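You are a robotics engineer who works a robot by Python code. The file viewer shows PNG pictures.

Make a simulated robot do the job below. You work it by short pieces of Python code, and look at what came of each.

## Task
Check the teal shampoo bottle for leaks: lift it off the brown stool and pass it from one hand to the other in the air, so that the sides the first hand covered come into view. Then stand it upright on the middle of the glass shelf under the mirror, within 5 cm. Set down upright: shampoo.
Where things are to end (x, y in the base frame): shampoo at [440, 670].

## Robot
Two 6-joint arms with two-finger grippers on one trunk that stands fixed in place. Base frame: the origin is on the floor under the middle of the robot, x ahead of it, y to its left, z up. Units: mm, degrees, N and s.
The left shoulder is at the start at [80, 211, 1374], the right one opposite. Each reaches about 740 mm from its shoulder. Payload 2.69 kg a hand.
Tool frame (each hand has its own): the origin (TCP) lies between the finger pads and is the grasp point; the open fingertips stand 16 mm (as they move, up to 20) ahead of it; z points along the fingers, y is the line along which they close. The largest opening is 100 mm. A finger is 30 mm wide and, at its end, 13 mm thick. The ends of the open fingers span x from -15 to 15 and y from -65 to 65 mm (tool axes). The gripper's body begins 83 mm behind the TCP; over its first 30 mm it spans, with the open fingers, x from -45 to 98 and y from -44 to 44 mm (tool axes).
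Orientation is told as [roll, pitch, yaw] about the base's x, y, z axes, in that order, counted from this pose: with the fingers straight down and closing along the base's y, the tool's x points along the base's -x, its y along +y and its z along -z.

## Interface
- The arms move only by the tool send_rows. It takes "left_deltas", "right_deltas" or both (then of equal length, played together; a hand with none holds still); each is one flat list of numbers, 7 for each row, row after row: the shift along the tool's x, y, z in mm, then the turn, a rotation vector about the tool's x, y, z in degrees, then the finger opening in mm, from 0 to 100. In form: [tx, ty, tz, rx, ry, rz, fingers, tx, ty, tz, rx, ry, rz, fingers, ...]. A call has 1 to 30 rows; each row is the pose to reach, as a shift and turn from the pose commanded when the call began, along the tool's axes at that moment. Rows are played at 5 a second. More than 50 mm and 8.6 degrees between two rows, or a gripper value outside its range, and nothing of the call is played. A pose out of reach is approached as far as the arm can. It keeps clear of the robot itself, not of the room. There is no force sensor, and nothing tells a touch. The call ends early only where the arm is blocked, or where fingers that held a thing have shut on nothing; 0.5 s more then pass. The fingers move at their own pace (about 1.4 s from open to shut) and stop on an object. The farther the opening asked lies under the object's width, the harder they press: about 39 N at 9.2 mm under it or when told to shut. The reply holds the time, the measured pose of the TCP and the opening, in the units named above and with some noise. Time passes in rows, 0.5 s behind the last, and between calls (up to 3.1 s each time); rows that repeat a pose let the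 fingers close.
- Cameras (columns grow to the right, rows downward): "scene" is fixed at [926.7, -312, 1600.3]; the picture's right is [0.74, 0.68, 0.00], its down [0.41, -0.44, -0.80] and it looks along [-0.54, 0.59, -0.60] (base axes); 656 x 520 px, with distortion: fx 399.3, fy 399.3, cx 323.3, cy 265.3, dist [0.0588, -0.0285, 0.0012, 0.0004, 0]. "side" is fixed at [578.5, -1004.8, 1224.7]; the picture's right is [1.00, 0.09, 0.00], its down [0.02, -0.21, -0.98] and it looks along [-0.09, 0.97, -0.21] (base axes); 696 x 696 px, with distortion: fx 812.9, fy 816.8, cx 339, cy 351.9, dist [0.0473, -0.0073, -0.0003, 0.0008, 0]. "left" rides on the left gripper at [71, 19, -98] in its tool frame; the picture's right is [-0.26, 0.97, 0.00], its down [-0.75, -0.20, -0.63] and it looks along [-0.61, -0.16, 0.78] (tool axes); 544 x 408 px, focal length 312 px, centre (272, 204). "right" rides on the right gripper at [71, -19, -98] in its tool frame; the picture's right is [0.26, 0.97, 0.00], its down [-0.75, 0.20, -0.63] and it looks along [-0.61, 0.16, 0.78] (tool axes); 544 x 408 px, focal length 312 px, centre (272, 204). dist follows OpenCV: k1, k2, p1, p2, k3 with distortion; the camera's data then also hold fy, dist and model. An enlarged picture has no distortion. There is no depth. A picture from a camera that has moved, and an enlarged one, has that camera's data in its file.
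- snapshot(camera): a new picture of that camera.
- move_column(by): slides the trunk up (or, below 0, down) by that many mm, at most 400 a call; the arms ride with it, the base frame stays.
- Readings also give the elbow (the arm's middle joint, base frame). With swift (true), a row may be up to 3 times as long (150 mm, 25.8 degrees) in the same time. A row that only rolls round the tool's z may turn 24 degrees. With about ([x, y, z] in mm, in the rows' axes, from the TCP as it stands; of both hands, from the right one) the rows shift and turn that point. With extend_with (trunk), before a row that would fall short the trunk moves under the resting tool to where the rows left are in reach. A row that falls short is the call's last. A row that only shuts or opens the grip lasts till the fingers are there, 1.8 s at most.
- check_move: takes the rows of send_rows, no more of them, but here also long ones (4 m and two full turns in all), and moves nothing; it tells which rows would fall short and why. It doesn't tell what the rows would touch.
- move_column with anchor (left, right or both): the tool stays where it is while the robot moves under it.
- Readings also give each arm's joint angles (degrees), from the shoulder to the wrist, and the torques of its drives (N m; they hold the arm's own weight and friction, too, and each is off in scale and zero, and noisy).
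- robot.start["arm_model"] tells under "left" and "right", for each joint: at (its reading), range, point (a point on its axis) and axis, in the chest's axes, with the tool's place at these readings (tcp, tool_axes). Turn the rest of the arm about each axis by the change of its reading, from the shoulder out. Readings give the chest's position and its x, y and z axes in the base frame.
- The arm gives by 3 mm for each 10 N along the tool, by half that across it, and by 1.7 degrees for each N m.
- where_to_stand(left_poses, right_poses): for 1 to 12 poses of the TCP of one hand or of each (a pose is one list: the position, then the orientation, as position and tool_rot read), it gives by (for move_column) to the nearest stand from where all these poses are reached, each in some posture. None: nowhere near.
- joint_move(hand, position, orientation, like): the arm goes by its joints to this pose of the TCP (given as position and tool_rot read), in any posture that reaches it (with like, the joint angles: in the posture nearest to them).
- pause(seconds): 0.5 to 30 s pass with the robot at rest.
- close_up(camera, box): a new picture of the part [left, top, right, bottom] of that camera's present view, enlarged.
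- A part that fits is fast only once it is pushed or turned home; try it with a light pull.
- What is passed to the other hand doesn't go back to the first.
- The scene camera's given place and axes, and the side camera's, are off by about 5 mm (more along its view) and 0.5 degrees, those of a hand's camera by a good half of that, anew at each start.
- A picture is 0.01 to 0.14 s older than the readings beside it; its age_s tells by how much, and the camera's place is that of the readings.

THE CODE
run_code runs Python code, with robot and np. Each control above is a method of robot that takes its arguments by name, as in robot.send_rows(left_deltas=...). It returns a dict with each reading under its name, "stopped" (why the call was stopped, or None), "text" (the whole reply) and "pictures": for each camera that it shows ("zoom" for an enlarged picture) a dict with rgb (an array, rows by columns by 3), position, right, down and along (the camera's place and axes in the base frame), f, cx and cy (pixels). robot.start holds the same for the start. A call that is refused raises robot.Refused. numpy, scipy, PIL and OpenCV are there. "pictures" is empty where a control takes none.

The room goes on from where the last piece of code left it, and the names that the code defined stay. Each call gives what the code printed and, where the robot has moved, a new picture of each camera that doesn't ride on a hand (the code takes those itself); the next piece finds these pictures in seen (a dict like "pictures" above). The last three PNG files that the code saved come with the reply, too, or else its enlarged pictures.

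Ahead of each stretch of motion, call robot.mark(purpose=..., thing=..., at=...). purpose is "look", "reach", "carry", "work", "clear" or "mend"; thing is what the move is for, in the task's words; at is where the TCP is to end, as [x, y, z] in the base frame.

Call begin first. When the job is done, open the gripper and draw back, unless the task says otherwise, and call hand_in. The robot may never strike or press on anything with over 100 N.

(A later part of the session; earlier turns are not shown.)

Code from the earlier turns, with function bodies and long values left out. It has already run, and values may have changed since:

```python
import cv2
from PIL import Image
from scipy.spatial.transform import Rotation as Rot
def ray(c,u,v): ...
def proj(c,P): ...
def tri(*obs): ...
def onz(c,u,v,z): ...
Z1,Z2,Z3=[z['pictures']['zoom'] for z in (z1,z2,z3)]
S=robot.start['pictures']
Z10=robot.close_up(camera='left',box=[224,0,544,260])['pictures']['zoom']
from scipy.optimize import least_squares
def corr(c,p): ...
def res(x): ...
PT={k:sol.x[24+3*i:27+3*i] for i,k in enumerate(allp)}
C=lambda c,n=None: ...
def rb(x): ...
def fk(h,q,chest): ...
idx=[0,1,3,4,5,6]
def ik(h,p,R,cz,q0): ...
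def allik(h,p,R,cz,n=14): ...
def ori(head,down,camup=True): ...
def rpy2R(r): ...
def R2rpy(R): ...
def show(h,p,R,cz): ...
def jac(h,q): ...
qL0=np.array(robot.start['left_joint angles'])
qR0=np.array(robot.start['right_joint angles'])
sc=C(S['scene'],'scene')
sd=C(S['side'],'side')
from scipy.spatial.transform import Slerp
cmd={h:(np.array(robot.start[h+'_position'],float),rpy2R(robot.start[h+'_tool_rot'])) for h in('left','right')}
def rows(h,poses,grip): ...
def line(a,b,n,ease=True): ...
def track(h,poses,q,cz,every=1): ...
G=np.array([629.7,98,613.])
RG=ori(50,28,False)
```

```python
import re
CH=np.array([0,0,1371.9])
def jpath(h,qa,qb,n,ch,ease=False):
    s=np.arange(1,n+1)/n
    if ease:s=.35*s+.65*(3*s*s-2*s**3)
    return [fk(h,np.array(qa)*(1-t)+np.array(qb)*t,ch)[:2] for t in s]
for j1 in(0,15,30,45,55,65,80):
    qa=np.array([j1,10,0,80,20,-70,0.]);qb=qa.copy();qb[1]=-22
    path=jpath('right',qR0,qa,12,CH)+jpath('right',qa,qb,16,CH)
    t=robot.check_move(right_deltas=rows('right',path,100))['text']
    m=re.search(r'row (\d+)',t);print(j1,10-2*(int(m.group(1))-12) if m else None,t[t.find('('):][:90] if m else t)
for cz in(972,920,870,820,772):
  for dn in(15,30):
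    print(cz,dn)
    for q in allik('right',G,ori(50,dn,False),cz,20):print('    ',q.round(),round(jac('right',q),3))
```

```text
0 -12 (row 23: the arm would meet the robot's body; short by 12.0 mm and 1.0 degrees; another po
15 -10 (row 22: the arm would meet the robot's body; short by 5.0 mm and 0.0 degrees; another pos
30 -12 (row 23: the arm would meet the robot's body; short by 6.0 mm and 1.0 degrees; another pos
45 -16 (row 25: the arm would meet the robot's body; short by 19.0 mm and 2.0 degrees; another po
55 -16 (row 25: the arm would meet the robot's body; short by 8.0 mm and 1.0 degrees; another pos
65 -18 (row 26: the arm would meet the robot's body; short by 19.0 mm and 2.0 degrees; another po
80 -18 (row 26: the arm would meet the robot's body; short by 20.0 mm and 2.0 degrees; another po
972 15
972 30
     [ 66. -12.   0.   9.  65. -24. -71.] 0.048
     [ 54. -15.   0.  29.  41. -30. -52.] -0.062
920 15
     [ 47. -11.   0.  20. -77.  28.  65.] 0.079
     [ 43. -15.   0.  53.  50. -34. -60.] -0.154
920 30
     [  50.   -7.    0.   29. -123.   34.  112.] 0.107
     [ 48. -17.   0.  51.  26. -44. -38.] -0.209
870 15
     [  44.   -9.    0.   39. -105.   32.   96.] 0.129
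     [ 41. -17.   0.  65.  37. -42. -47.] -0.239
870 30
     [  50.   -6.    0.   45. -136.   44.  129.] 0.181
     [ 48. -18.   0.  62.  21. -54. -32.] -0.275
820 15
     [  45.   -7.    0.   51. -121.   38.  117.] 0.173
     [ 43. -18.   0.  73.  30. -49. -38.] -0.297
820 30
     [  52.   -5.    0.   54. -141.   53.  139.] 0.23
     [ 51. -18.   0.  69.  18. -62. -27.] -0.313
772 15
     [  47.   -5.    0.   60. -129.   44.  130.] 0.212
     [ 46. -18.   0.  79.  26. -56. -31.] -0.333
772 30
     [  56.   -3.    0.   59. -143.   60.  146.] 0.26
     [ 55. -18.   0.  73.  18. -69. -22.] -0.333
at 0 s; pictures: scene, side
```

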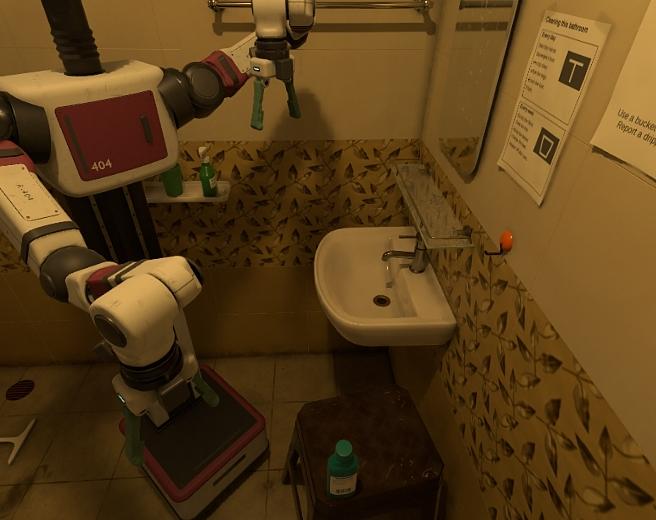

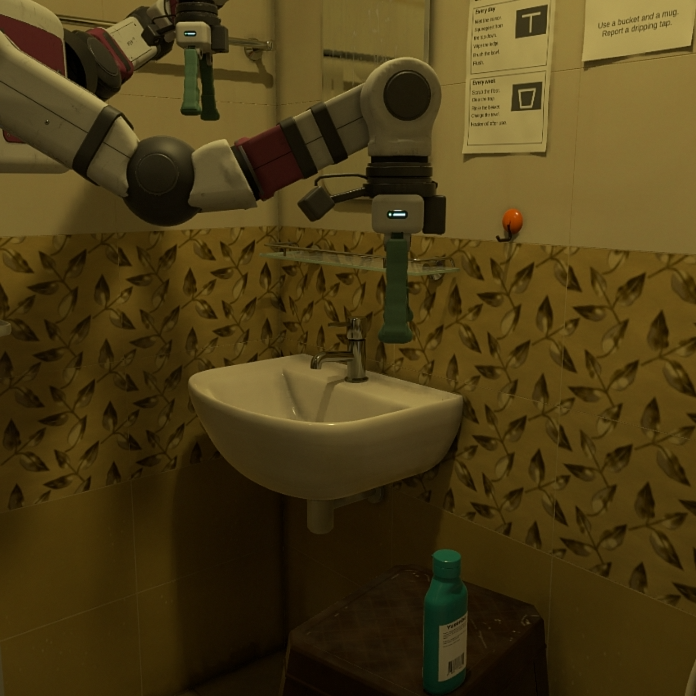

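```python
print('rim L',[onz(C(Z10),u,v,803).round() for u,v in[(213,0),(190,45),(172,100),(165,150),(178,195),(230,232)]])
j2lim=lambda j1:np.interp(j1,[0,15,30,45,55,80],[-9,-8,-10,-12,-14,-14])
qRp=np.array([45,-6,0,50,-130,45,-60.]);qLh=np.array([7,7,0,114,-131,56,-36.])
for cz in(890,860):
 for dn in(15,20,25):
  R=ori(50,dn);hd=ori(50,0)[:,2]
  for nm,p in(('G',G),('pre',G-hd*80+[0,0,55])):
    q,e=ik('right',p,R,cz,qRp);print(cz,dn,nm,q.round(),round(e,1),round(jac('right',q),3),'m',round(q[1]-j2lim(q[0])))
out=[]
for psi in(50,60,70):
 for x in(500,540,580):
  for y in(0,30,60):
   for dz in(-100,-160):
    p=np.array([x,y,1280+dz]);Rr=ori(psi,20);Rl=ori(psi-90,20)
    a,e1=ik('right',p,Rr,1280,qRp);a2,e2=ik('right',p-Rr[:,2]*100,Rr,1280,a)
    b,e3=ik('left',p-[0,0,50],Rl,1280,qLh);b2,e4=ik('left',p-[0,0,50]-Rl[:,2]*85,Rl,1280,b)
    if max(e1,e2,e3,e4)<1:out.append((round(min(q[1]-j2lim(q[0]) for q in(a,a2,b,b2)),1),psi,x,y,dz,a.round(),b.round(),round(jac('left',b),2)))
for o in sorted(out,key=lambda o:-o[0])[:14]:print(o)
for cz in(1330,1270,1220):
 for hd,dn in((45,15),(45,20),(45,25),(38,15),(38,20)):
    q,e=ik('left',np.array([442,669,1132]),ori(hd,dn),cz,[-9,92,0,86,-150,39,78]);print(cz,hd,dn,q.round(),round(e,1),round(jac('left',q),3))
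```

```text
rim L [array([256., 400., 803.]), array([292., 369., 803.]), array([345., 337., 803.]), array([403., 317., 803.]), array([468., 322., 803.]), array([544., 384., 803.])]
890 15 G [ 44. -10.   0.  33. -96.  30. -95.] 0.0 0.111 m 2
890 15 pre [  29.   -3.    0.   75. -124.   49.  -58.] 0.0 0.248 m 7
890 20 G [  45.   -8.    0.   36. -111.   32.  -79.] 0.0 0.122 m 4
890 20 pre [  31.   -2.    0.   77. -131.   54.  -50.] 0.0 0.275 m 8
890 25 G [  47.   -7.    0.   38. -123.   36.  -66.] 0.0 0.139 m 5
890 25 pre [  33.   -1.    0.   79. -137.   59.  -44.] 0.0 0.301 m 9
860 15 G [  44.   -8.    0.   42. -109.   33.  -79.] 0.0 0.137 m 3
860 15 pre [  31.   -2.    0.   80. -127.   52.  -50.] 0.0 0.269 m 8
860 20 G [  45.   -7.    0.   45. -121.   37.  -66.] 0.0 0.156 m 5
860 20 pre [  34.   -1.    0.   81. -133.   58.  -43.] 0.0 0.296 m 10
860 25 G [  47.   -6.    0.   46. -131.   41.  -56.] 0.0 0.176 m 6
860 25 pre [  36.   -0.    0.   82. -138.   63.  -38.] 0.0 0.32 m 10
(np.float64(16.6), 50, 580, 30, -100, array([  44.,    5.,    0.,   89., -135.,   68.,  -27.]), array([  33.,    9.,    0.,   96., -138.,   63.,  -25.]), np.float64(-0.33))
(np.float64(15.9), 60, 580, 60, -100, array([  49.,    3.,    0.,   78., -126.,   68.,  -39.]), array([  30.,   10.,    0.,  103., -148.,   64.,  -13.]), np.float64(-0.34))
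(np.float64(13.8), 50, 540, 30, -100, array([  39.,    3.,    0.,  101., -138.,   75.,  -23.]), array([  28.,    7.,    0.,  107., -141.,   68.,  -21.]), np.float64(-0.34))
(np.float64(13.7), 60, 580, 30, -100, array([  47.,    8.,    0.,   79., -121.,   69.,  -39.]), array([  31.,    4.,    0.,  103., -154.,   65.,  -15.]), np.float64(-0.35))
(np.float64(13.6), 50, 580, 0, -100, array([  43.,   10.,    0.,   90., -129.,   69.,  -28.]), array([  34.,    3.,    0.,   95., -144.,   63.,  -25.]), np.float64(-0.33))
(np.float64(13.6), 70, 580, 60, -100, array([  53.,    5.,    0.,   66., -114.,   71.,  -51.]), array([  29.,    4.,    0.,  109., -164.,   67.,   -6.]), np.float64(-0.37))
(np.float64(12.8), 60, 540, 60, -100, array([  43.,    1.,    0.,   91., -130.,   74.,  -33.]), array([  25.,    9.,    0.,  114., -150.,   69.,  -11.]), np.float64(-0.35))
(np.float64(12.5), 50, 580, 30, -160, array([  37.,    2.,    0.,   85., -134.,   62.,  -37.]), array([  27.,    5.,    0.,   89., -135.,   54.,  -36.]), np.float64(-0.29))
(np.float64(12.1), 60, 580, 60, -160, array([  42.,    0.,    0.,   74., -125.,   63.,  -49.]), array([  23.,    6.,    0.,   97., -146.,   53.,  -24.]), np.float64(-0.3))
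(np.float64(11.9), 50, 580, 60, -100, array([  46.,   -0.,    0.,   87., -140.,   68.,  -27.]), array([  32.,   14.,    0.,   96., -132.,   62.,  -25.]), np.float64(-0.32))
(np.float64(10.3), 50, 500, 30, -100, array([  34.,   -0.,    0.,  112., -141.,   81.,  -21.]), array([  22.,    5.,    0.,  118., -143.,   73.,  -19.]), np.float64(-0.35))
(np.float64(10.2), 50, 540, 0, -100, array([  38.,    9.,    0.,  102., -132.,   74.,  -23.]), array([  28.,    0.,    0.,  107., -147.,   69.,  -23.]), np.float64(-0.35))
(np.float64(10.1), 60, 540, 30, -100, array([  42.,    6.,    0.,   92., -125.,   74.,  -33.]), array([  25.,    1.,    0.,  114., -156.,   70.,  -14.]), np.float64(-0.36))
(np.float64(9.9), 50, 580, 0, -160, array([  36.,    6.,    0.,   86., -129.,   62.,  -38.]), array([  28.,    0.,    0.,   88., -141.,   54.,  -36.]), np.float64(-0.29))
1330 45 15 [  -6.   82.    0.   83. -164.   36.   75.] 16.0 -0.211
1330 45 20 [  -6.   81.    0.   84. -164.   38.   75.] 0.0 -0.223
1330 45 25 [  -5.   83.    0.   80. -152.   38.   65.] 0.0 -0.204
1330 38 15 [  -9.   83.    0.   80. -164.   25.   75.] 11.5 -0.141
1330 38 20 [ -10.   84.    0.   81. -160.   26.   72.] 0.0 -0.143
1270 45 15 [ -10.   93.    0.   89. -164.   41.   86.] 2.4 -0.191
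1270 45 20 [ -10.   94.    0.   86. -154.   39.   79.] 0.0 -0.174
1270 45 25 [  -8.   95.    0.   82. -141.   38.   67.] 0.0 -0.168
1270 38 15 [ -15.   96.    0.   87. -164.   29.   89.] 4.3 -0.126
1270 38 20 [ -15.   98.    0.   84. -152.   26.   80.] 0.0 -0.105
1220 45 15 [ -16.  106.    0.   90. -158.   39.   95.] 0.0 -0.106
1220 45 20 [ -16.  108.    0.   86. -145.   35.   85.] 0.0 -0.086
1220 45 25 [ -15.  108.    0.   81. -130.   33.   70.] 0.0 -0.081
1220 38 15 [ -24.  112.    0.   88. -164.   29.  107.] 4.0 -0.049
1220 38 20 [ -31.  120.    0.   85. -159.   23.  113.] 2.3 0.0
at 0 s; pictures: none, as the robot has not moved
```

```python
G=np.array([629.7,98,615.]);RG=ori(50,20);hd=ori(50,0)[:,2]
pre=G-hd*80+[0,0,55]
q,e=ik('right',pre,RG,882,qRp);print(q,e)
def rep(r):
    global last;last=r
    print(r['stopped']);print(r['text'])
robot.mark(purpose='reach',thing='teal shampoo bottle',at=G.tolist())
r=robot.joint_move(hand='right',position=(pre+[0,0,490]).tolist(),orientation=R2rpy(RG).tolist(),like=q.tolist());rep(r)
if r['stopped'] is None and np.abs(np.array(r['right_joint angles'])-q).max()<12:
    rep(robot.move_column(by=-380))
```

```text
[  31.8    -1.67    0.     78.74 -131.78   55.19  -47.59] 3.797905940213545e-13
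None
time: 5.6
left_position: [238.1, 298.2, 1335.5]
left_tool_rot: [0.1, 0.0, 0.0]
left_grip_width: 99.8
left_joint angles: [31.2, 107.5, 0.0, 126.6, -56.7, 102.6, -134.9]
left_joint torques: [4.13, 6.75, 0.04, -3.41, 0.77, 0.06, -0.08]
left_elbow: [102.1, 484.3, 1474.4]
right_position: [578.7, 37.0, 1160.7]
right_tool_rot: [-0.4, 70.0, -130.5]
right_grip_width: 99.9
right_joint angles: [31.8, -1.6, 0.0, 78.8, -131.7, 55.3, -47.4]
right_joint torques: [14.82, -2.34, -0.18, 6.05, 1.38, -0.68, 0.09]
right_elbow: [244.9, -187.3, 1140.3]
trunk travel left (down, up): [-930.0, 10.0]
chest position: [-0.7, 0.6, 1371.9]
chest axes: [[1.0, 0.0, -0.0002], [0.0, 1.0, -0.0001], [0.0002, 0.0001, 1.0]]
None
time: 10.7
left_position: [238.3, 298.4, 957.3]
left_tool_rot: [0.1, 0.0, 0.0]
left_grip_width: 99.8
left_joint angles: [31.3, 107.5, 0.0, 126.6, -56.6, 102.7, -134.9]
left_joint torques: [3.49, 6.77, 0.15, -3.11, 0.68, 0.04, -0.07]
left_elbow: [103.4, 480.6, 1095.9]
right_position: [578.3, 35.9, 781.4]
right_tool_rot: [-0.4, 70.0, -130.5]
right_grip_width: 99.9
right_joint angles: [31.9, -1.6, 0.0, 78.8, -131.7, 55.3, -47.3]
right_joint torques: [14.59, -2.2, -0.21, 6.05, 1.57, -0.66, 0.06]
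right_elbow: [247.4, -185.9, 763.2]
trunk travel left (down, up): [-550.0, 390.0]
chest position: [0.4, 0.6, 992.5]
chest axes: [[1.0, 0.0, -0.0002], [0.0, 1.0, -0.0002], [0.0002, 0.0002, 1.0]]
at 11 s; pictures: scene, side
```

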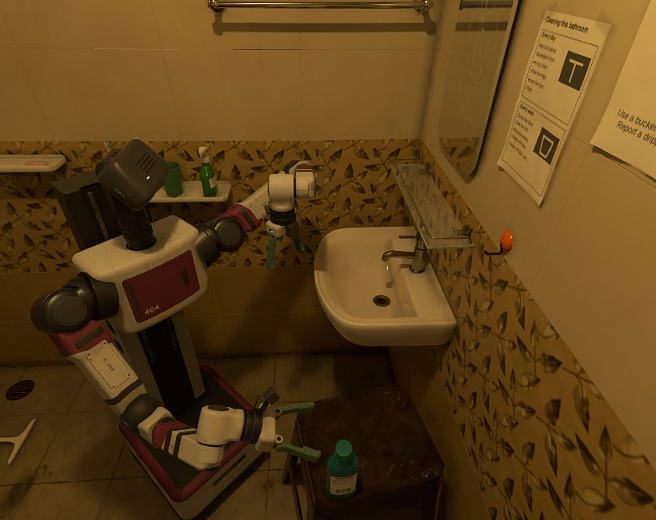

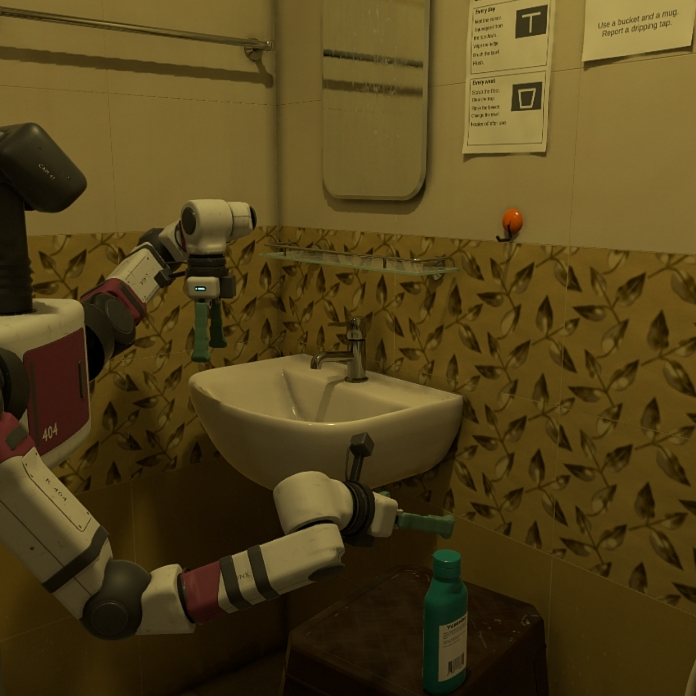

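```python
def snap(n):return robot.snapshot(camera=n)['pictures'][n]
def overlay(c,P,name,sc=2):
    im=cv2.resize(c['rgb'].copy(),None,fx=sc,fy=sc,interpolation=cv2.INTER_CUBIC)
    im=np.clip(im*1.4,0,255).astype(np.uint8)
    for u,v in proj(c,np.array(P)):
        if abs(u)<5000 and abs(v)<5000:cv2.circle(im,(int(round(u*sc)),int(round(v*sc))),1,(255,0,255),-1)
    Image.fromarray(im).save(name)
def bottle(base,psi,Rb=np.eye(3)):
    t=np.linspace(0,2*np.pi,48,endpoint=False);f=lambda v:np.sign(v)*abs(v)**(2/2.3)
    P=[np.c_[38.5*f(np.cos(t)),23.5*f(np.sin(t)),0*t+z] for z in(0,135)]+[np.c_[20*np.cos(t),20*np.sin(t),0*t+201]]
    return np.vstack(P)@(Rb@Rot.from_euler('z',psi,degrees=True).as_matrix()).T+base
cr=snap('right');cl=snap('left')
overlay(cr,bottle([629.7,98,493],50),'r.png')
overlay(cl,[[238+a,298+b,z] for a in(-17,17) for b in(50,65) for z in(830,810,790)],'l.png')
```

```text
at 11 s; pictures: r.png, l.png
```

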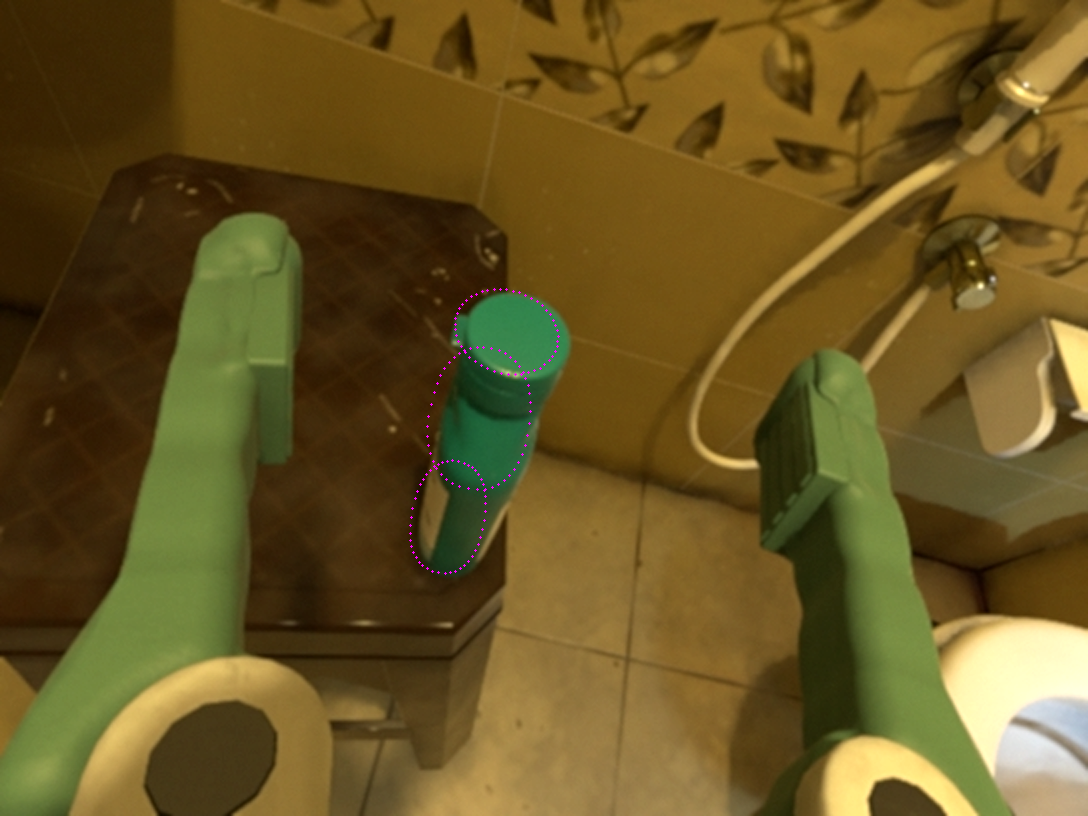

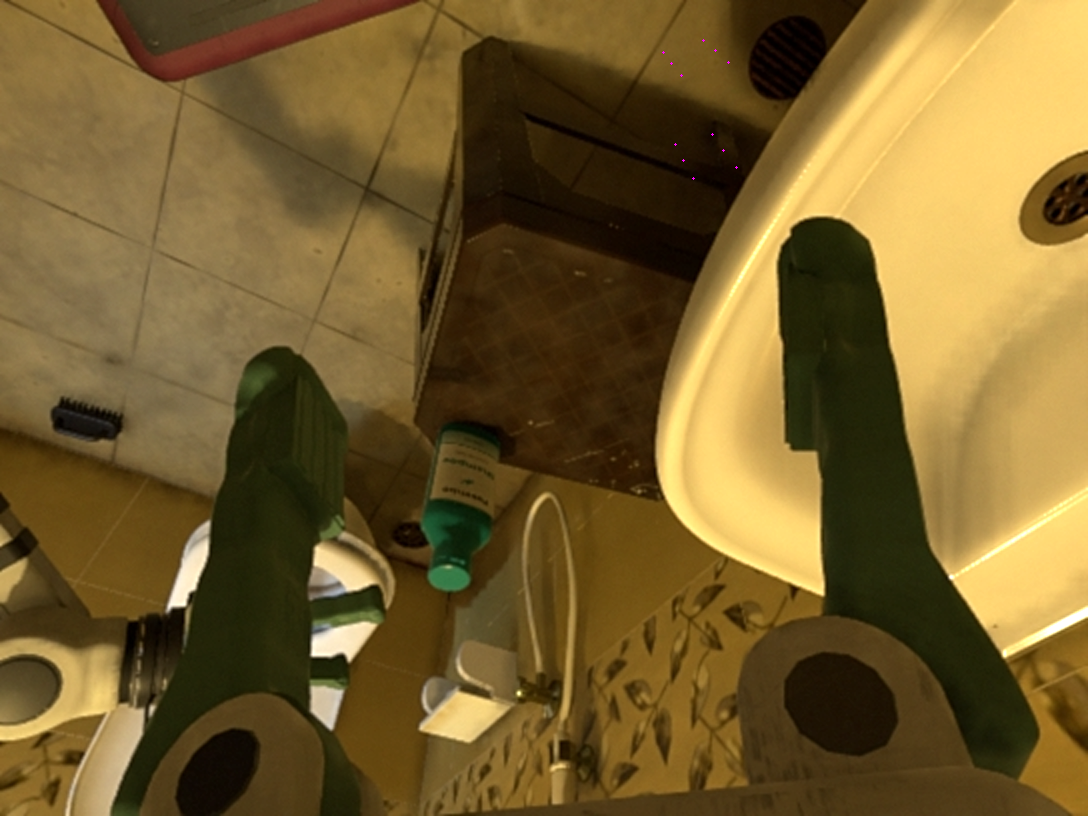

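```python
rep(robot.move_column(by=-110))
cr2=snap('right');overlay(cr2,bottle([629.7,98,493],50),'r.png')
print(tri((cr,259,167.5),(cl,224.7,288.7)))
```

```text
None
time: 12.6
left_position: [238.7, 297.1, 846.4]
left_tool_rot: [0.1, 0.0, 0.0]
left_grip_width: 99.8
left_joint angles: [31.2, 107.7, 0.0, 126.6, -56.6, 102.6, -135.0]
left_joint torques: [3.73, 6.87, 0.07, -2.98, 0.72, -0.02, -0.05]
left_elbow: [102.9, 481.1, 985.7]
right_position: [577.7, 36.1, 670.0]
right_tool_rot: [-0.3, 70.0, -130.3]
right_grip_width: 99.9
right_joint angles: [31.8, -1.6, 0.0, 79.0, -131.8, 55.4, -47.2]
right_joint torques: [14.62, -2.24, -0.31, 5.92, 1.6, -0.69, 0.07]
right_elbow: [247.0, -187.2, 650.1]
trunk travel left (down, up): [-440.0, 500.0]
chest position: [0.3, 0.8, 882.2]
chest axes: [[1.0, 0.0, 0.0001], [0.0, 1.0, -0.0001], [-0.0001, 0.0001, 1.0]]
(array([635.98,  97.47, 686.86]), [0.6, 0.6])
at 13 s; pictures: scene, side, r.png
```

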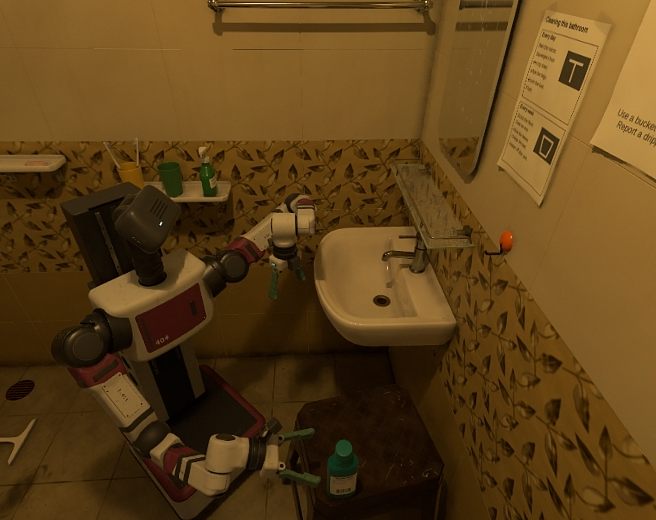

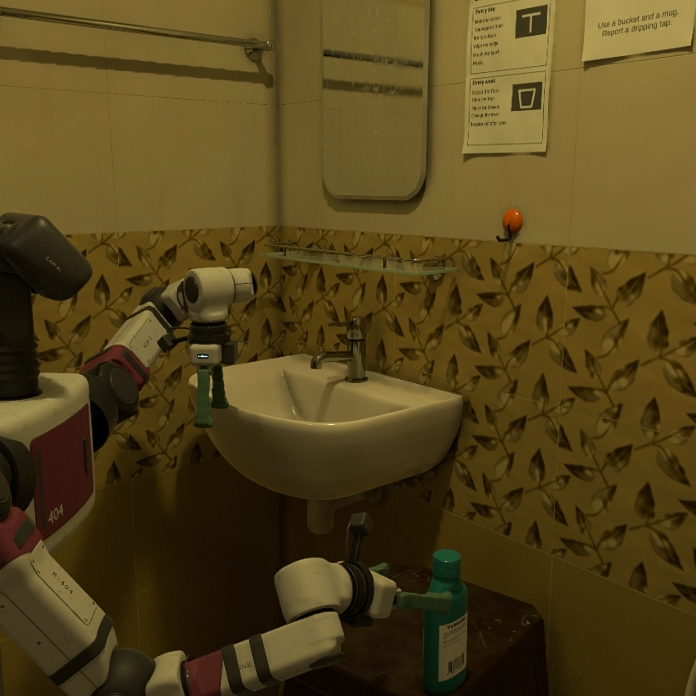

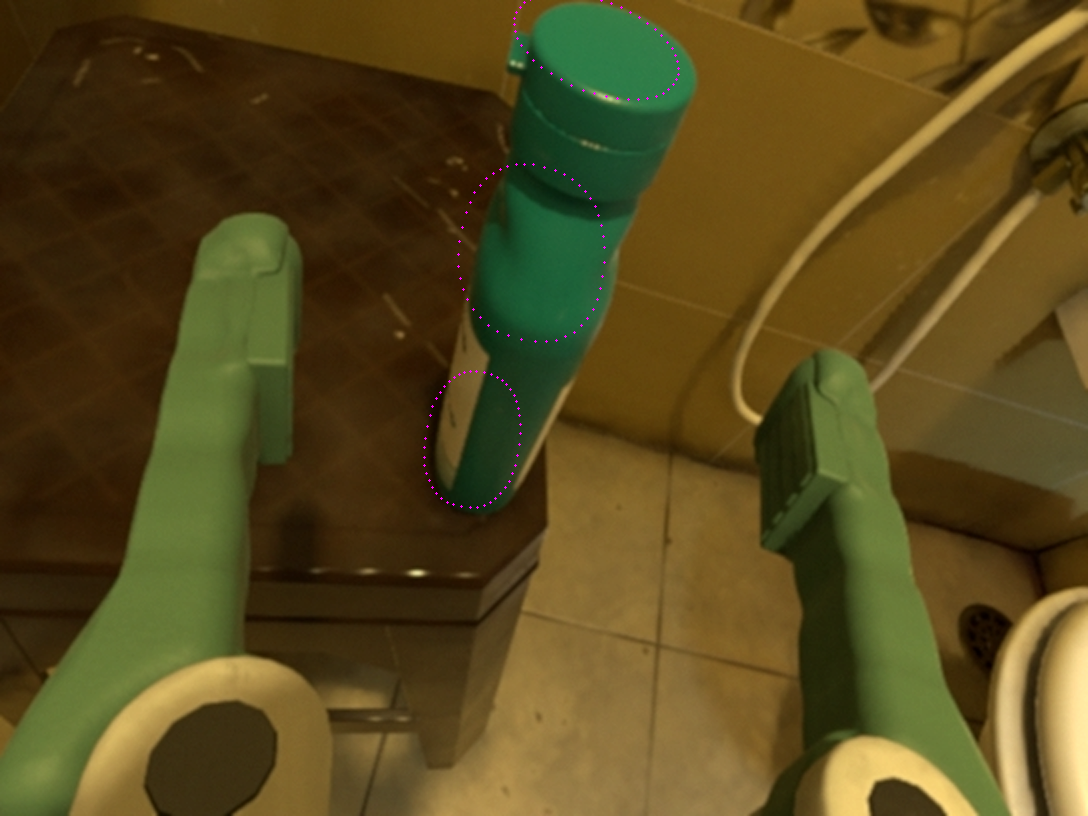

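```python
def pose(h,r=None):
    r=r or last;return np.array(r[h+'_position'],float),rpy2R(r[h+'_tool_rot'])
def toolcam(c,p,R):
    d=dict(c);d['position']=R.T@(c['position']-p)
    for k in('right','down','along'):d[k]=R.T@c[k]
    return d
tc=toolcam(cr2,*pose('right'));print(tc['position'],tc['right'],tc['down'],tc['along'])
for a,b in(((292,366),(817,476)),((291,460),(762,546))):
    (o,d1),(o,d2)=ray(tc,a[0]/2,a[1]/2),ray(tc,b[0]/2,b[1]/2)
    d1/=np.hypot(d1[0],d1[2]);d2/=np.hypot(d2[0],d2[2])
    for w in(90,95,100):
        s=w/(d2[1]-d1[1]);print(w,o+s*d1,o+s*d2)
print(tri((cr,259,167.5),(cr2,306.5,27)))
Za=robot.close_up(camera='scene',box=[255,410,375,510])['pictures']['zoom']
p,R=pose('right')
overlay(C(Za,'scene'),np.vstack([bottle([629.7,98,493],50),[p+R@[x,y,16] for x in(-15,0,15) for y in(-65,-52,52,65)]]),'s.png',1.5)
```

```text
[ 71.66 -18.83 -98.6 ] [ 0.26  0.97 -0.  ] [-0.75  0.2  -0.63] [-0.61  0.16  0.78]
90 [  8.32 -41.98 -20.18] [  7.87  48.02 -20.55]
95 [  4.8  -43.27 -15.83] [  4.32  51.73 -16.21]
100 [  1.28 -44.55 -11.47] [  0.78  55.45 -11.88]
90 [-12.45 -41.99 -20.01] [-12.64  48.01 -20.21]
95 [-17.12 -43.28 -15.64] [-17.32  51.72 -15.86]
100 [-21.79 -44.57 -11.28] [-22.01  55.43 -11.5 ]
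(array([632.93,  95.05, 692.68]), [0.3, 0.3])
at 13 s; pictures: s.png
```

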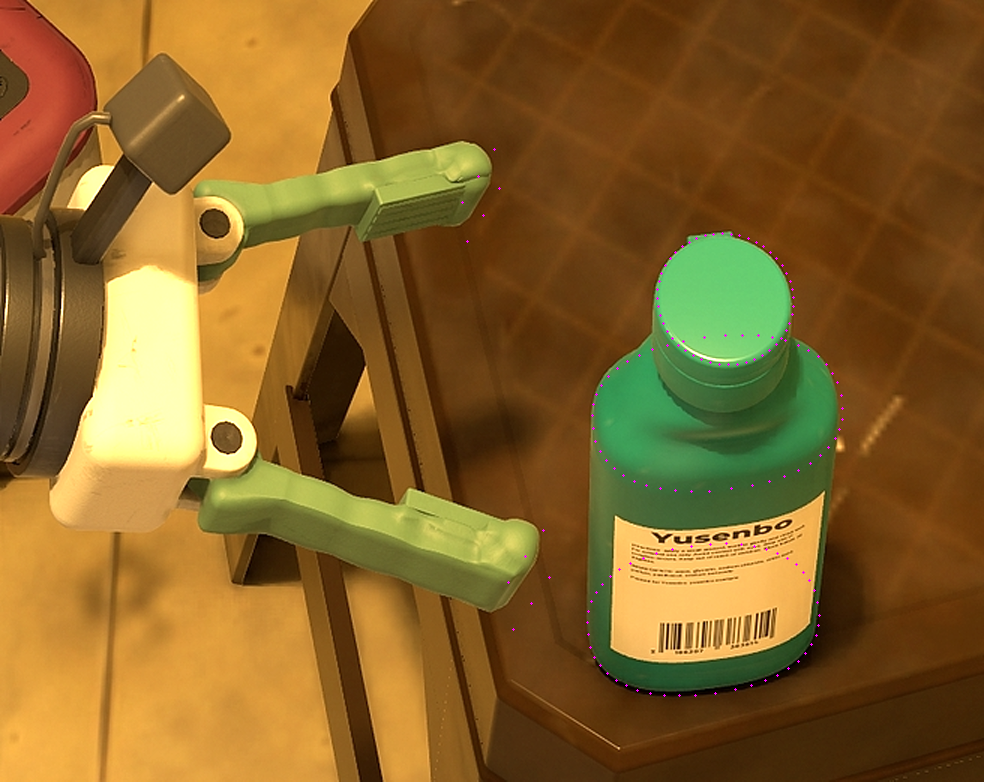

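```python
G=np.array([630.3,97.3,614.])+hd*5
cmd={h:pose(h) for h in('left','right')}
path=line(cmd['right'],(G,RG),7)
d=rows('right',path+[(G,RG)],[100,100,96,90,84,78,72,34])
t=robot.check_move(right_deltas=d)['text'];print(t)
if 'would fall short' not in t:
    rep(robot.send_rows(right_deltas=d))
    cr3=snap('right');overlay(cr3,bottle([632.9,95,493],50),'r.png')
    Zb=robot.close_up(camera='side',box=[350,520,526,696])['pictures']['zoom'];overlay(C(Zb,'side'),bottle([629.7,98,493],50),'s.png',1)
```

```text
every row is in reach
None
time: 15.5
left_position: [237.8, 296.5, 845.4]
left_tool_rot: [0.1, 0.0, 0.0]
left_grip_width: 99.8
left_joint angles: [31.1, 107.7, 0.0, 126.6, -56.6, 102.4, -135.0]
left_joint torques: [4.39, 7.13, 0.0, -3.28, 0.77, 0.03, -0.08]
left_elbow: [102.9, 481.1, 985.7]
right_position: [634.9, 102.1, 613.5]
right_tool_rot: [-0.2, 70.0, -130.0]
right_grip_width: 41.3
right_joint angles: [47.3, -8.0, 0.0, 34.8, -111.2, 32.1, -77.9]
right_joint torques: [17.21, -1.28, -0.11, 6.38, 0.98, -0.11, 0.1]
right_elbow: [296.2, -137.4, 703.3]
right joints allow a turn about the tool's z of: [250.0, -90.0]
trunk travel left (down, up): [-440.0, 500.0]
chest position: [0.4, 0.8, 882.2]
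chest axes: [[1.0, 0.0, -0.0001], [0.0, 1.0, -0.0001], [0.0001, 0.0001, 1.0]]
at 16 s; pictures: scene, side, r.png, s.png
```

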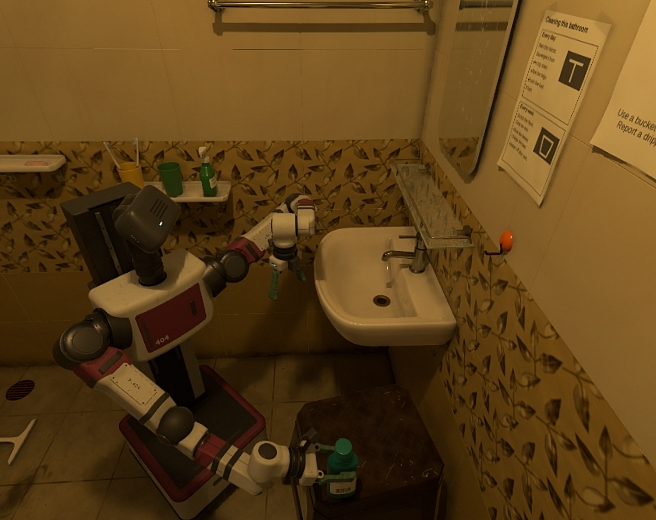

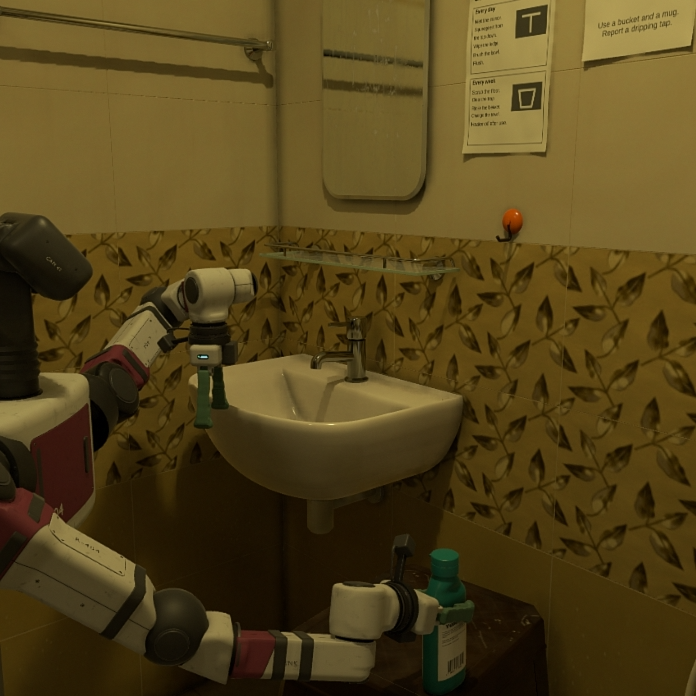

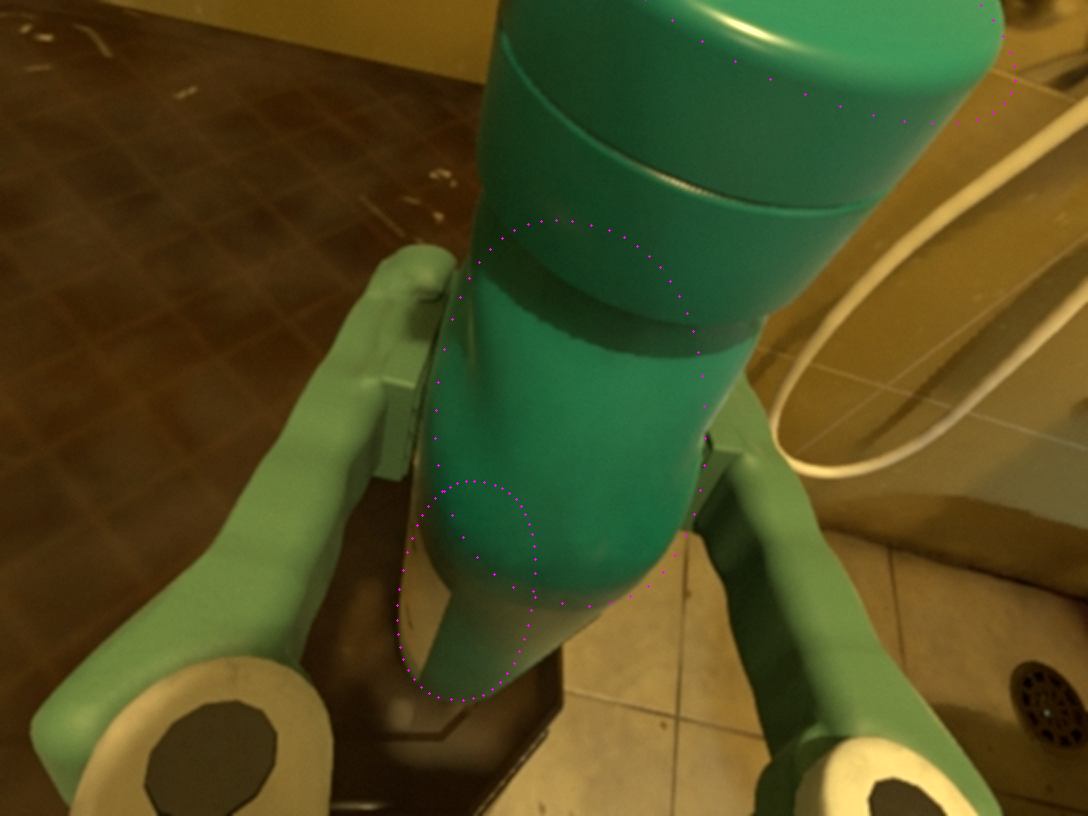

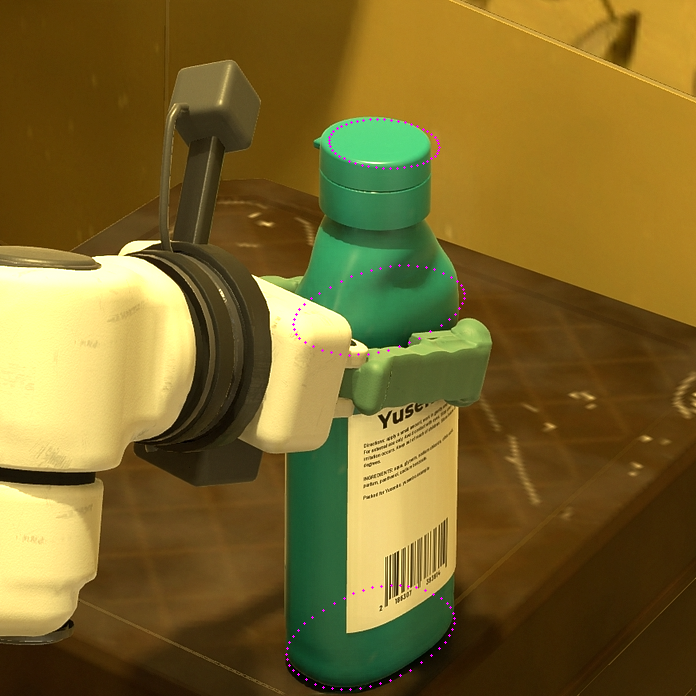

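```python
gR=pose('right')
robot.mark(purpose='carry',thing='teal shampoo bottle',at=(G+[0,0,400]).tolist())
rep(robot.move_column(by=400))
cr4=snap('right');Image.fromarray(np.hstack([cr3['rgb'],cr4['rgb']])).save('r.png')
B=np.array([629.7,98,893])
def zoomat(n,P,w):
    c=S[n];u,v=proj(c,P);H,W=c['rgb'].shape[:2];h=w*H/W
    l=int(np.clip(u-w/2,0,W-w));t=int(np.clip(v-h/2,0,H-h))
    return C(robot.close_up(camera=n,box=[l,t,int(l+w),int(t+h)])['pictures']['zoom'],n)
Zc=zoomat('side',B+[0,0,100],200);overlay(Zc,bottle(B,50),'s.png',1)
Zd=zoomat('scene',B+[0,0,100],140);overlay(Zd,bottle(B,50),'c.png',1)
```

```text
None
time: 21.0
left_position: [238.5, 298.2, 1243.7]
left_tool_rot: [0.1, 0.1, 0.0]
left_grip_width: 99.8
left_joint angles: [31.6, 106.9, 0.0, 126.7, -56.8, 103.2, -134.4]
left_joint torques: [4.84, 7.81, 0.13, -3.51, 0.88, 0.12, -0.14]
left_elbow: [102.6, 480.8, 1382.1]
right_position: [635.1, 103.7, 1011.0]
right_tool_rot: [-0.3, 70.0, -130.0]
right_grip_width: 41.3
right_joint angles: [47.0, -8.1, 0.0, 35.0, -111.4, 32.1, -77.8]
right_joint torques: [20.32, -1.36, -0.15, 8.23, 1.46, -0.22, 0.16]
right_elbow: [290.3, -139.9, 1100.0]
trunk travel left (down, up): [-840.0, 100.0]
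chest position: [0.9, 0.7, 1281.0]
chest axes: [[1.0, 0.0, -0.0007], [0.0, 1.0, -0.0003], [0.0007, 0.0003, 1.0]]
at 21 s; pictures: scene, side, r.png, s.png, c.png
```

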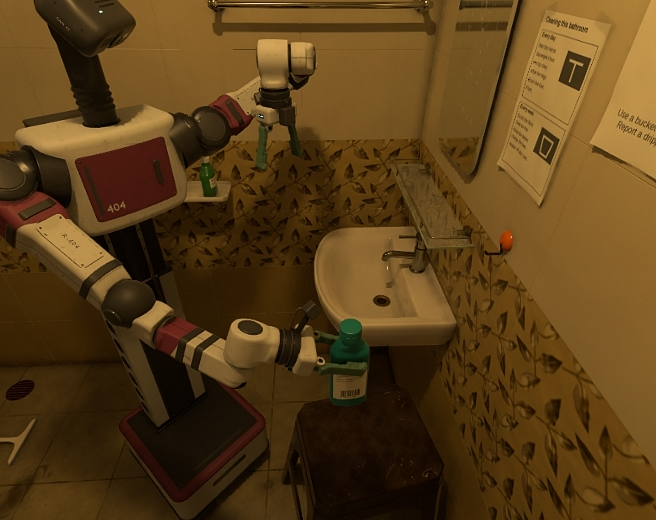

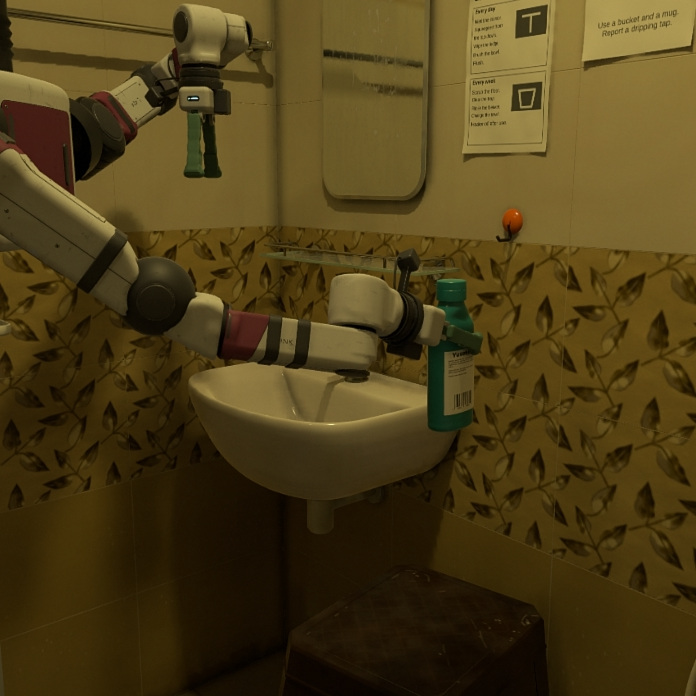

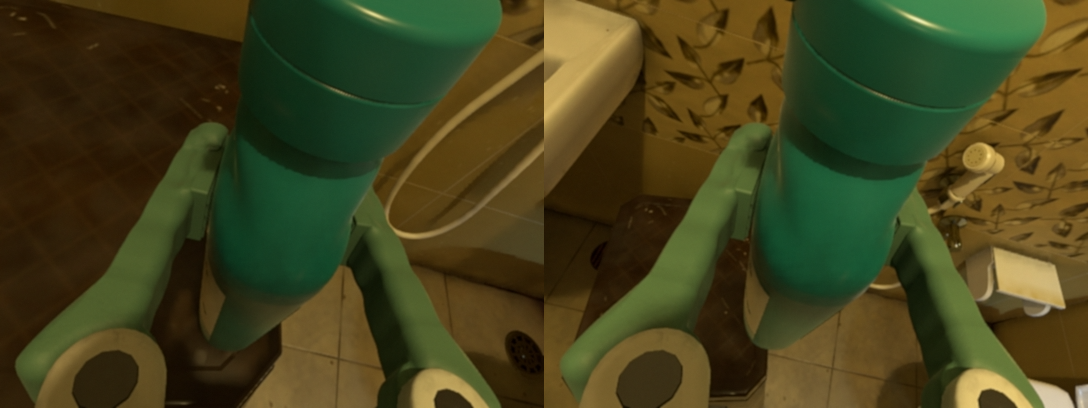

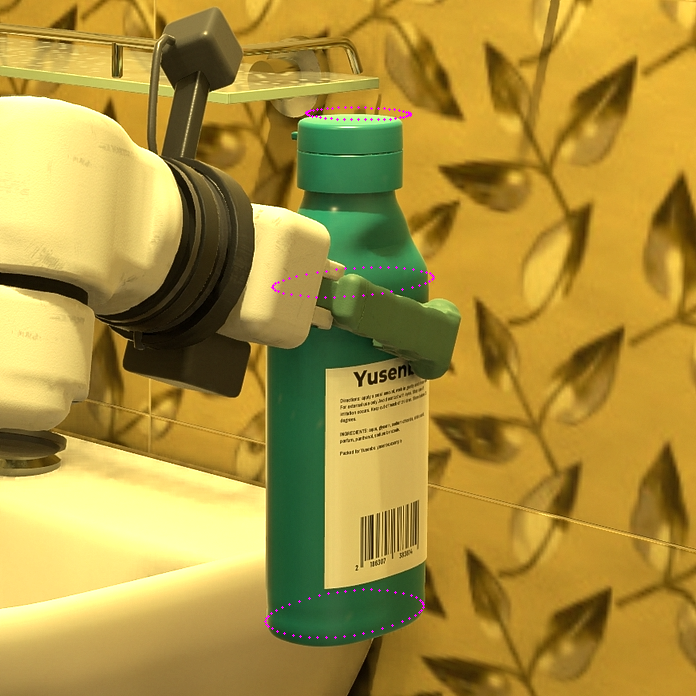

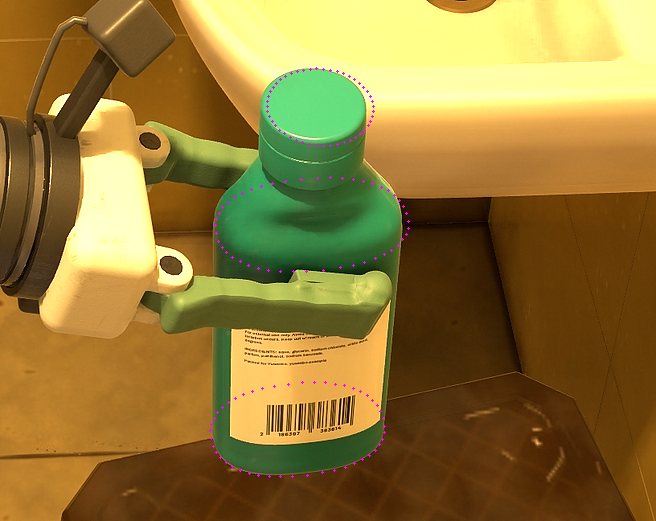

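```python
Rz=lambda a:Rot.from_euler('z',a,degrees=True).as_matrix()
B0=np.array([629.7,97.7,493.])
mp={'cap':PT['cap'],'TL':PT['TL'],'BL':PT['BL'],'BR':PT['BR'],'TR':PT['TR'],
    'barL':tri((C(Z1),284,379),(C(Z2),340,550))[0],'barR':tri((C(Z1),355,369),(C(Z2),409,508))[0]}
mp={k:Rz(50).T@(v-B0) for k,v in mp.items()};print(mp)
def fitb(obs,b,R):
    def f(x):
        Rb=Rot.from_rotvec(np.radians(x[3:])).as_matrix()@R
        return np.concatenate([proj(c,x[:3]+Rb@mp[k])-[u,v] for k,c,u,v in obs]+[x[3:]/5])
    s=least_squares(f,np.r_[b,0,0,0]);print('fit',s.x,'res',s.fun.round(1))
    return s.x[:3],Rot.from_rotvec(np.radians(s.x[3:])).as_matrix()@R
bb,Rb=fitb([('cap',Zc,350,120),('cap',Zd,313,107),('TL',Zc,326,368),('BL',Zc,325,589),('BL',Zd,230,437),('BR',Zd,378,424),('barL',Zc,361,517),('barL',Zd,267,404),('barR',Zc,419,499),('barR',Zd,355,395)],B,Rz(50))
p,R=pose('right');inR=(R.T@(bb-p),R.T@Rb);print(inR)
psiH=52;BH=np.array([570,40,1035.])
RH=Rz(psiH)@inR[1].T;PH=BH-RH@inR[0];print(PH,R2rpy(RH))
RL=ori(psiH-90,22);PL=BH+[0,0,56]+ori(psiH-90,0)[:,2]*3;preL=PL-RL[:,2]*85
cmd={h:pose(h) for h in('left','right')};ch=np.array(last['chest position']);cz=ch[2]
qL=np.array(last['left_joint angles']);qR=np.array(last['right_joint angles'])
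qpre,e=ik('left',preL,RL,cz,qLh);print(qpre,e)
N=20
lp=jpath('left',qL,qpre,N,np.array([0,0,cz]),True);rp=line(cmd['right'],(PH,RH),14)+[(PH,RH)]*6
s=np.arange(1,N+1)/N;s=.35*s+.65*(3*s*s-2*s**3)
for (p,R),t in zip(lp,s):
    q=qL*(1-t)+qpre*t;print(p.round(),R[:,2],q.round(),round(jac('left',q),3))
def steps(h,P):
    P=[cmd[h]]+list(P);return max(np.linalg.norm(a[0]-b[0]) for a,b in zip(P,P[1:])),max(np.degrees(Rot.from_matrix(a[1].T@b[1]).magnitude()) for a,b in zip(P,P[1:]))
print(steps('left',lp),steps('right',rp))
ex=line((preL,RL),(PL,RL),4)
print(robot.check_move(left_deltas=rows('left',lp+ex,100),right_deltas=rows('right',rp+[(PH,RH)]*4,34))['text'])
```

```text
{'cap': array([ -0.13,  -0.17, 201.05]), 'TL': array([-33.78, -15.36, 111.02]), 'BL': array([-33.52, -15.36,  23.44]), 'BR': array([ 32.45, -14.79,  16.89]), 'TR': array([ 32.39, -15.25, 107.75]), 'barL': array([-19.2 , -21.89,  50.86]), 'barR': array([ 18.63, -21.61,  49.72])}
fit [629.16  99.25 890.01   0.29  -0.72   1.2 ] res [-0.3  0.8  0.2  0.5 -0.1 -0.5 -1.1 -1.  -0.   0.6  1.6  0.5 -0.4 -1.7  0.1  2.3 -1.9  0.1  0.6  0.   0.1 -0.1  0.2]
(array([-116.16,   -1.51,   34.6 ]), array([[ 0.35, -0.01,  0.94],
       [-0.02, -1.  , -0.01],
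       [ 0.94, -0.01, -0.35]]))
[ 577.38   45.18 1155.88] [  -1.32   69.31 -130.15]
[  21.84   19.48    0.    115.14 -133.51   68.19  -14.79] 1.837828114740392e-13
[ 246.  296. 1240.] [ 0.02 -0.02 -1.  ] [  31.  105.    0.  126.  -59.  102. -132.] 0.03
[ 257.  293. 1233.] [ 0.05 -0.05 -1.  ] [  31.  102.    0.  126.  -61.  101. -128.] 0.013
[ 271.  289. 1225.] [ 0.09 -0.09 -0.99] [  31.   99.    0.  126.  -64.  100. -123.] -0.009
[ 288.  283. 1215.] [ 0.13 -0.13 -0.98] [  30.   95.    0.  125.  -67.   98. -118.] -0.034
[ 306.  275. 1205.] [ 0.18 -0.18 -0.97] [  30.   90.    0.  125.  -71.   97. -112.] -0.062
[ 325.  266. 1195.] [ 0.23 -0.24 -0.94] [  29.   85.    0.  124.  -76.   95. -105.] -0.094
[ 345.  254. 1184.] [ 0.28 -0.3  -0.91] [ 29.  80.   0. 123. -80.  92. -98.] -0.127
[ 365.  241. 1175.] [ 0.33 -0.35 -0.88] [ 28.  75.   0. 122. -85.  90. -90.] -0.162
[ 385.  227. 1165.] [ 0.38 -0.4  -0.83] [ 27.  69.   0. 122. -90.  88. -82.] -0.198
[ 404.  211. 1157.] [ 0.43 -0.45 -0.78] [ 27.  63.   0. 121. -95.  86. -75.] -0.234
[ 422.  196. 1150.] [ 0.48 -0.49 -0.73] [  26.   57.    0.  120. -100.   83.  -67.] -0.269
[ 439.  180. 1143.] [ 0.52 -0.53 -0.67] [  25.   52.    0.  119. -105.   81.  -59.] -0.299
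[ 454.  164. 1138.] [ 0.56 -0.55 -0.62] [  25.   46.    0.  119. -110.   79.  -51.] -0.32
[ 467.  149. 1134.] [ 0.6  -0.57 -0.57] [  24.   41.    0.  118. -115.   77.  -44.] -0.33
[ 479.  134. 1130.] [ 0.63 -0.58 -0.52] [  24.   36.    0.  117. -119.   75.  -37.] -0.333
[ 488.  121. 1128.] [ 0.66 -0.58 -0.48] [  23.   32.    0.  117. -123.   73.  -31.] -0.333
[ 496.  110. 1126.] [ 0.68 -0.58 -0.44] [  23.   28.    0.  116. -126.   71.  -26.] -0.332
[ 502.  100. 1124.] [ 0.7  -0.58 -0.41] [  22.   24.    0.  116. -129.   70.  -21.] -0.331
[ 507.   92. 1123.] [ 0.72 -0.57 -0.39] [  22.   21.    0.  115. -132.   69.  -17.] -0.33
[ 510.   87. 1123.] [ 0.73 -0.57 -0.37] [  22.   19.    0.  115. -134.   68.  -15.] -0.329
(np.float64(26.16378264780166), np.float64(10.565849786012736)) (np.float64(15.685803947410506), np.float64(0.10542467750004396))
every row is in reach
at 21 s; pictures: scene, side
```

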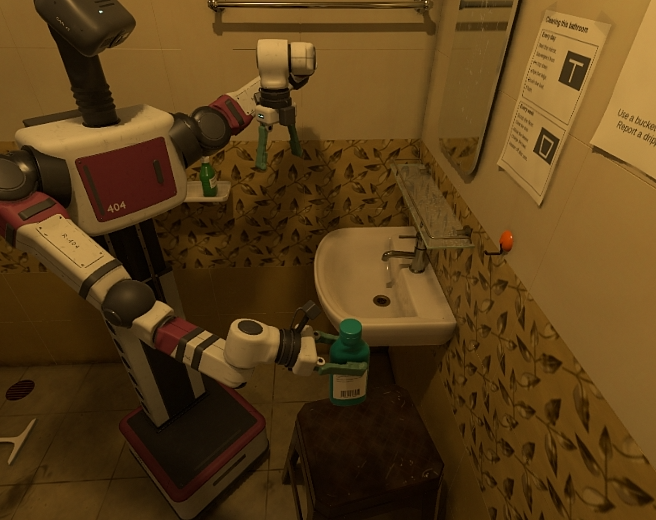

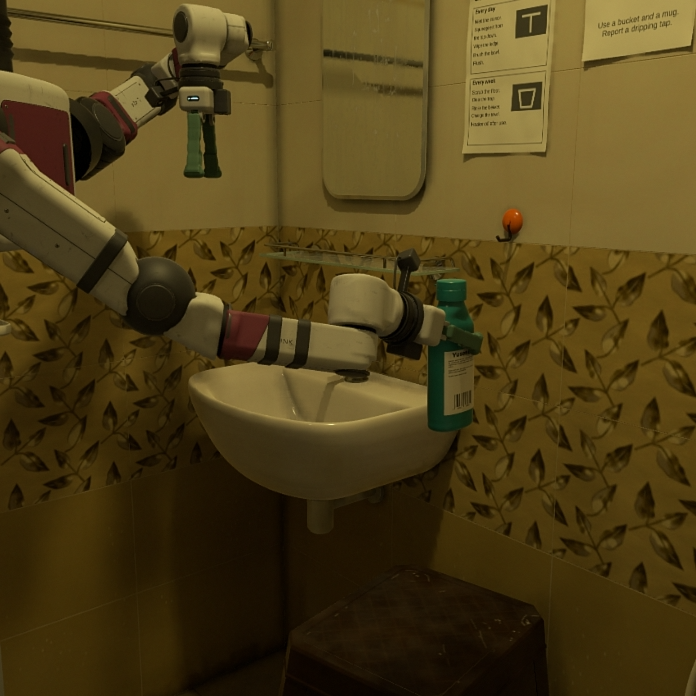

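```python
hL=ori(psiH-90,0)[:,2];preL=PL-hL*80+[0,0,12]
qpre,e=ik('left',preL,RL,cz,qLh)
N=26
lp=jpath('left',qL,qpre,N,np.array([0,0,cz]),True)
p0,R0m,_=fk('left',qL,np.array([0,0,cz]));dp=cmd['left'][0]-p0;print(dp)
lp=[(p+dp*(1-(i+1)/N),R) for i,(p,R) in enumerate(lp)]
rp=line(cmd['right'],(PH,RH),18)+[(PH,RH)]*(N-18)
print(steps('left',lp))
dl,dr=rows('left',lp,100),rows('right',rp,34)
t=robot.check_move(left_deltas=dl,right_deltas=dr)['text'];print(t)
if 'would fall short' not in t:
    robot.mark(purpose='reach',thing='teal shampoo bottle, to pass it from the right hand to the left',at=PL.tolist())
    rep(robot.send_rows(left_deltas=dl,right_deltas=dr))
    cl2=snap('left');overlay(cl2,bottle(BH,psiH),'l.png')
    Zc=zoomat('side',BH+[-20,0,100],240);overlay(Zc,bottle(BH,psiH),'s.png',1)
    Zd=zoomat('scene',BH+[-20,0,130],210);overlay(Zd,bottle(BH,psiH),'c.png',1)
```

```text
[ 1.04  0.89 -0.89]
(np.float64(20.402874986780894), np.float64(8.12792149380471))
every row is in reach
None
time: 27.2
left_position: [509.1, 87.2, 1107.0]
left_tool_rot: [0.5, 67.9, 142.4]
left_grip_width: 99.8
left_joint angles: [19.1, 17.9, 0.0, 114.1, -133.4, 66.2, -18.2]
left_joint torques: [8.5, 2.69, 0.05, 3.47, 0.84, -0.8, -0.05]
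left_elbow: [196.7, 289.8, 1032.6]
right_position: [574.3, 45.3, 1157.8]
right_tool_rot: [-0.5, 69.3, -129.9]
right_grip_width: 41.3
right_joint angles: [41.5, 1.1, 0.0, 88.3, -136.9, 67.4, -30.3]
right_joint torques: [17.66, -0.11, -0.16, 6.48, 1.92, -1.22, 0.11]
right_elbow: [287.2, -189.8, 1082.8]
left joints allow a turn about the tool's z of: [150.0, -190.0]
right joints allow a turn about the tool's z of: [200.0, -140.0]
trunk travel left (down, up): [-840.0, 100.0]
chest position: [1.0, 0.5, 1281.3]
chest axes: [[1.0, 0.0, -0.0007], [0.0, 1.0, -0.0001], [0.0007, 0.0001, 1.0]]
at 27 s; pictures: scene, side, l.png, s.png, c.png
```

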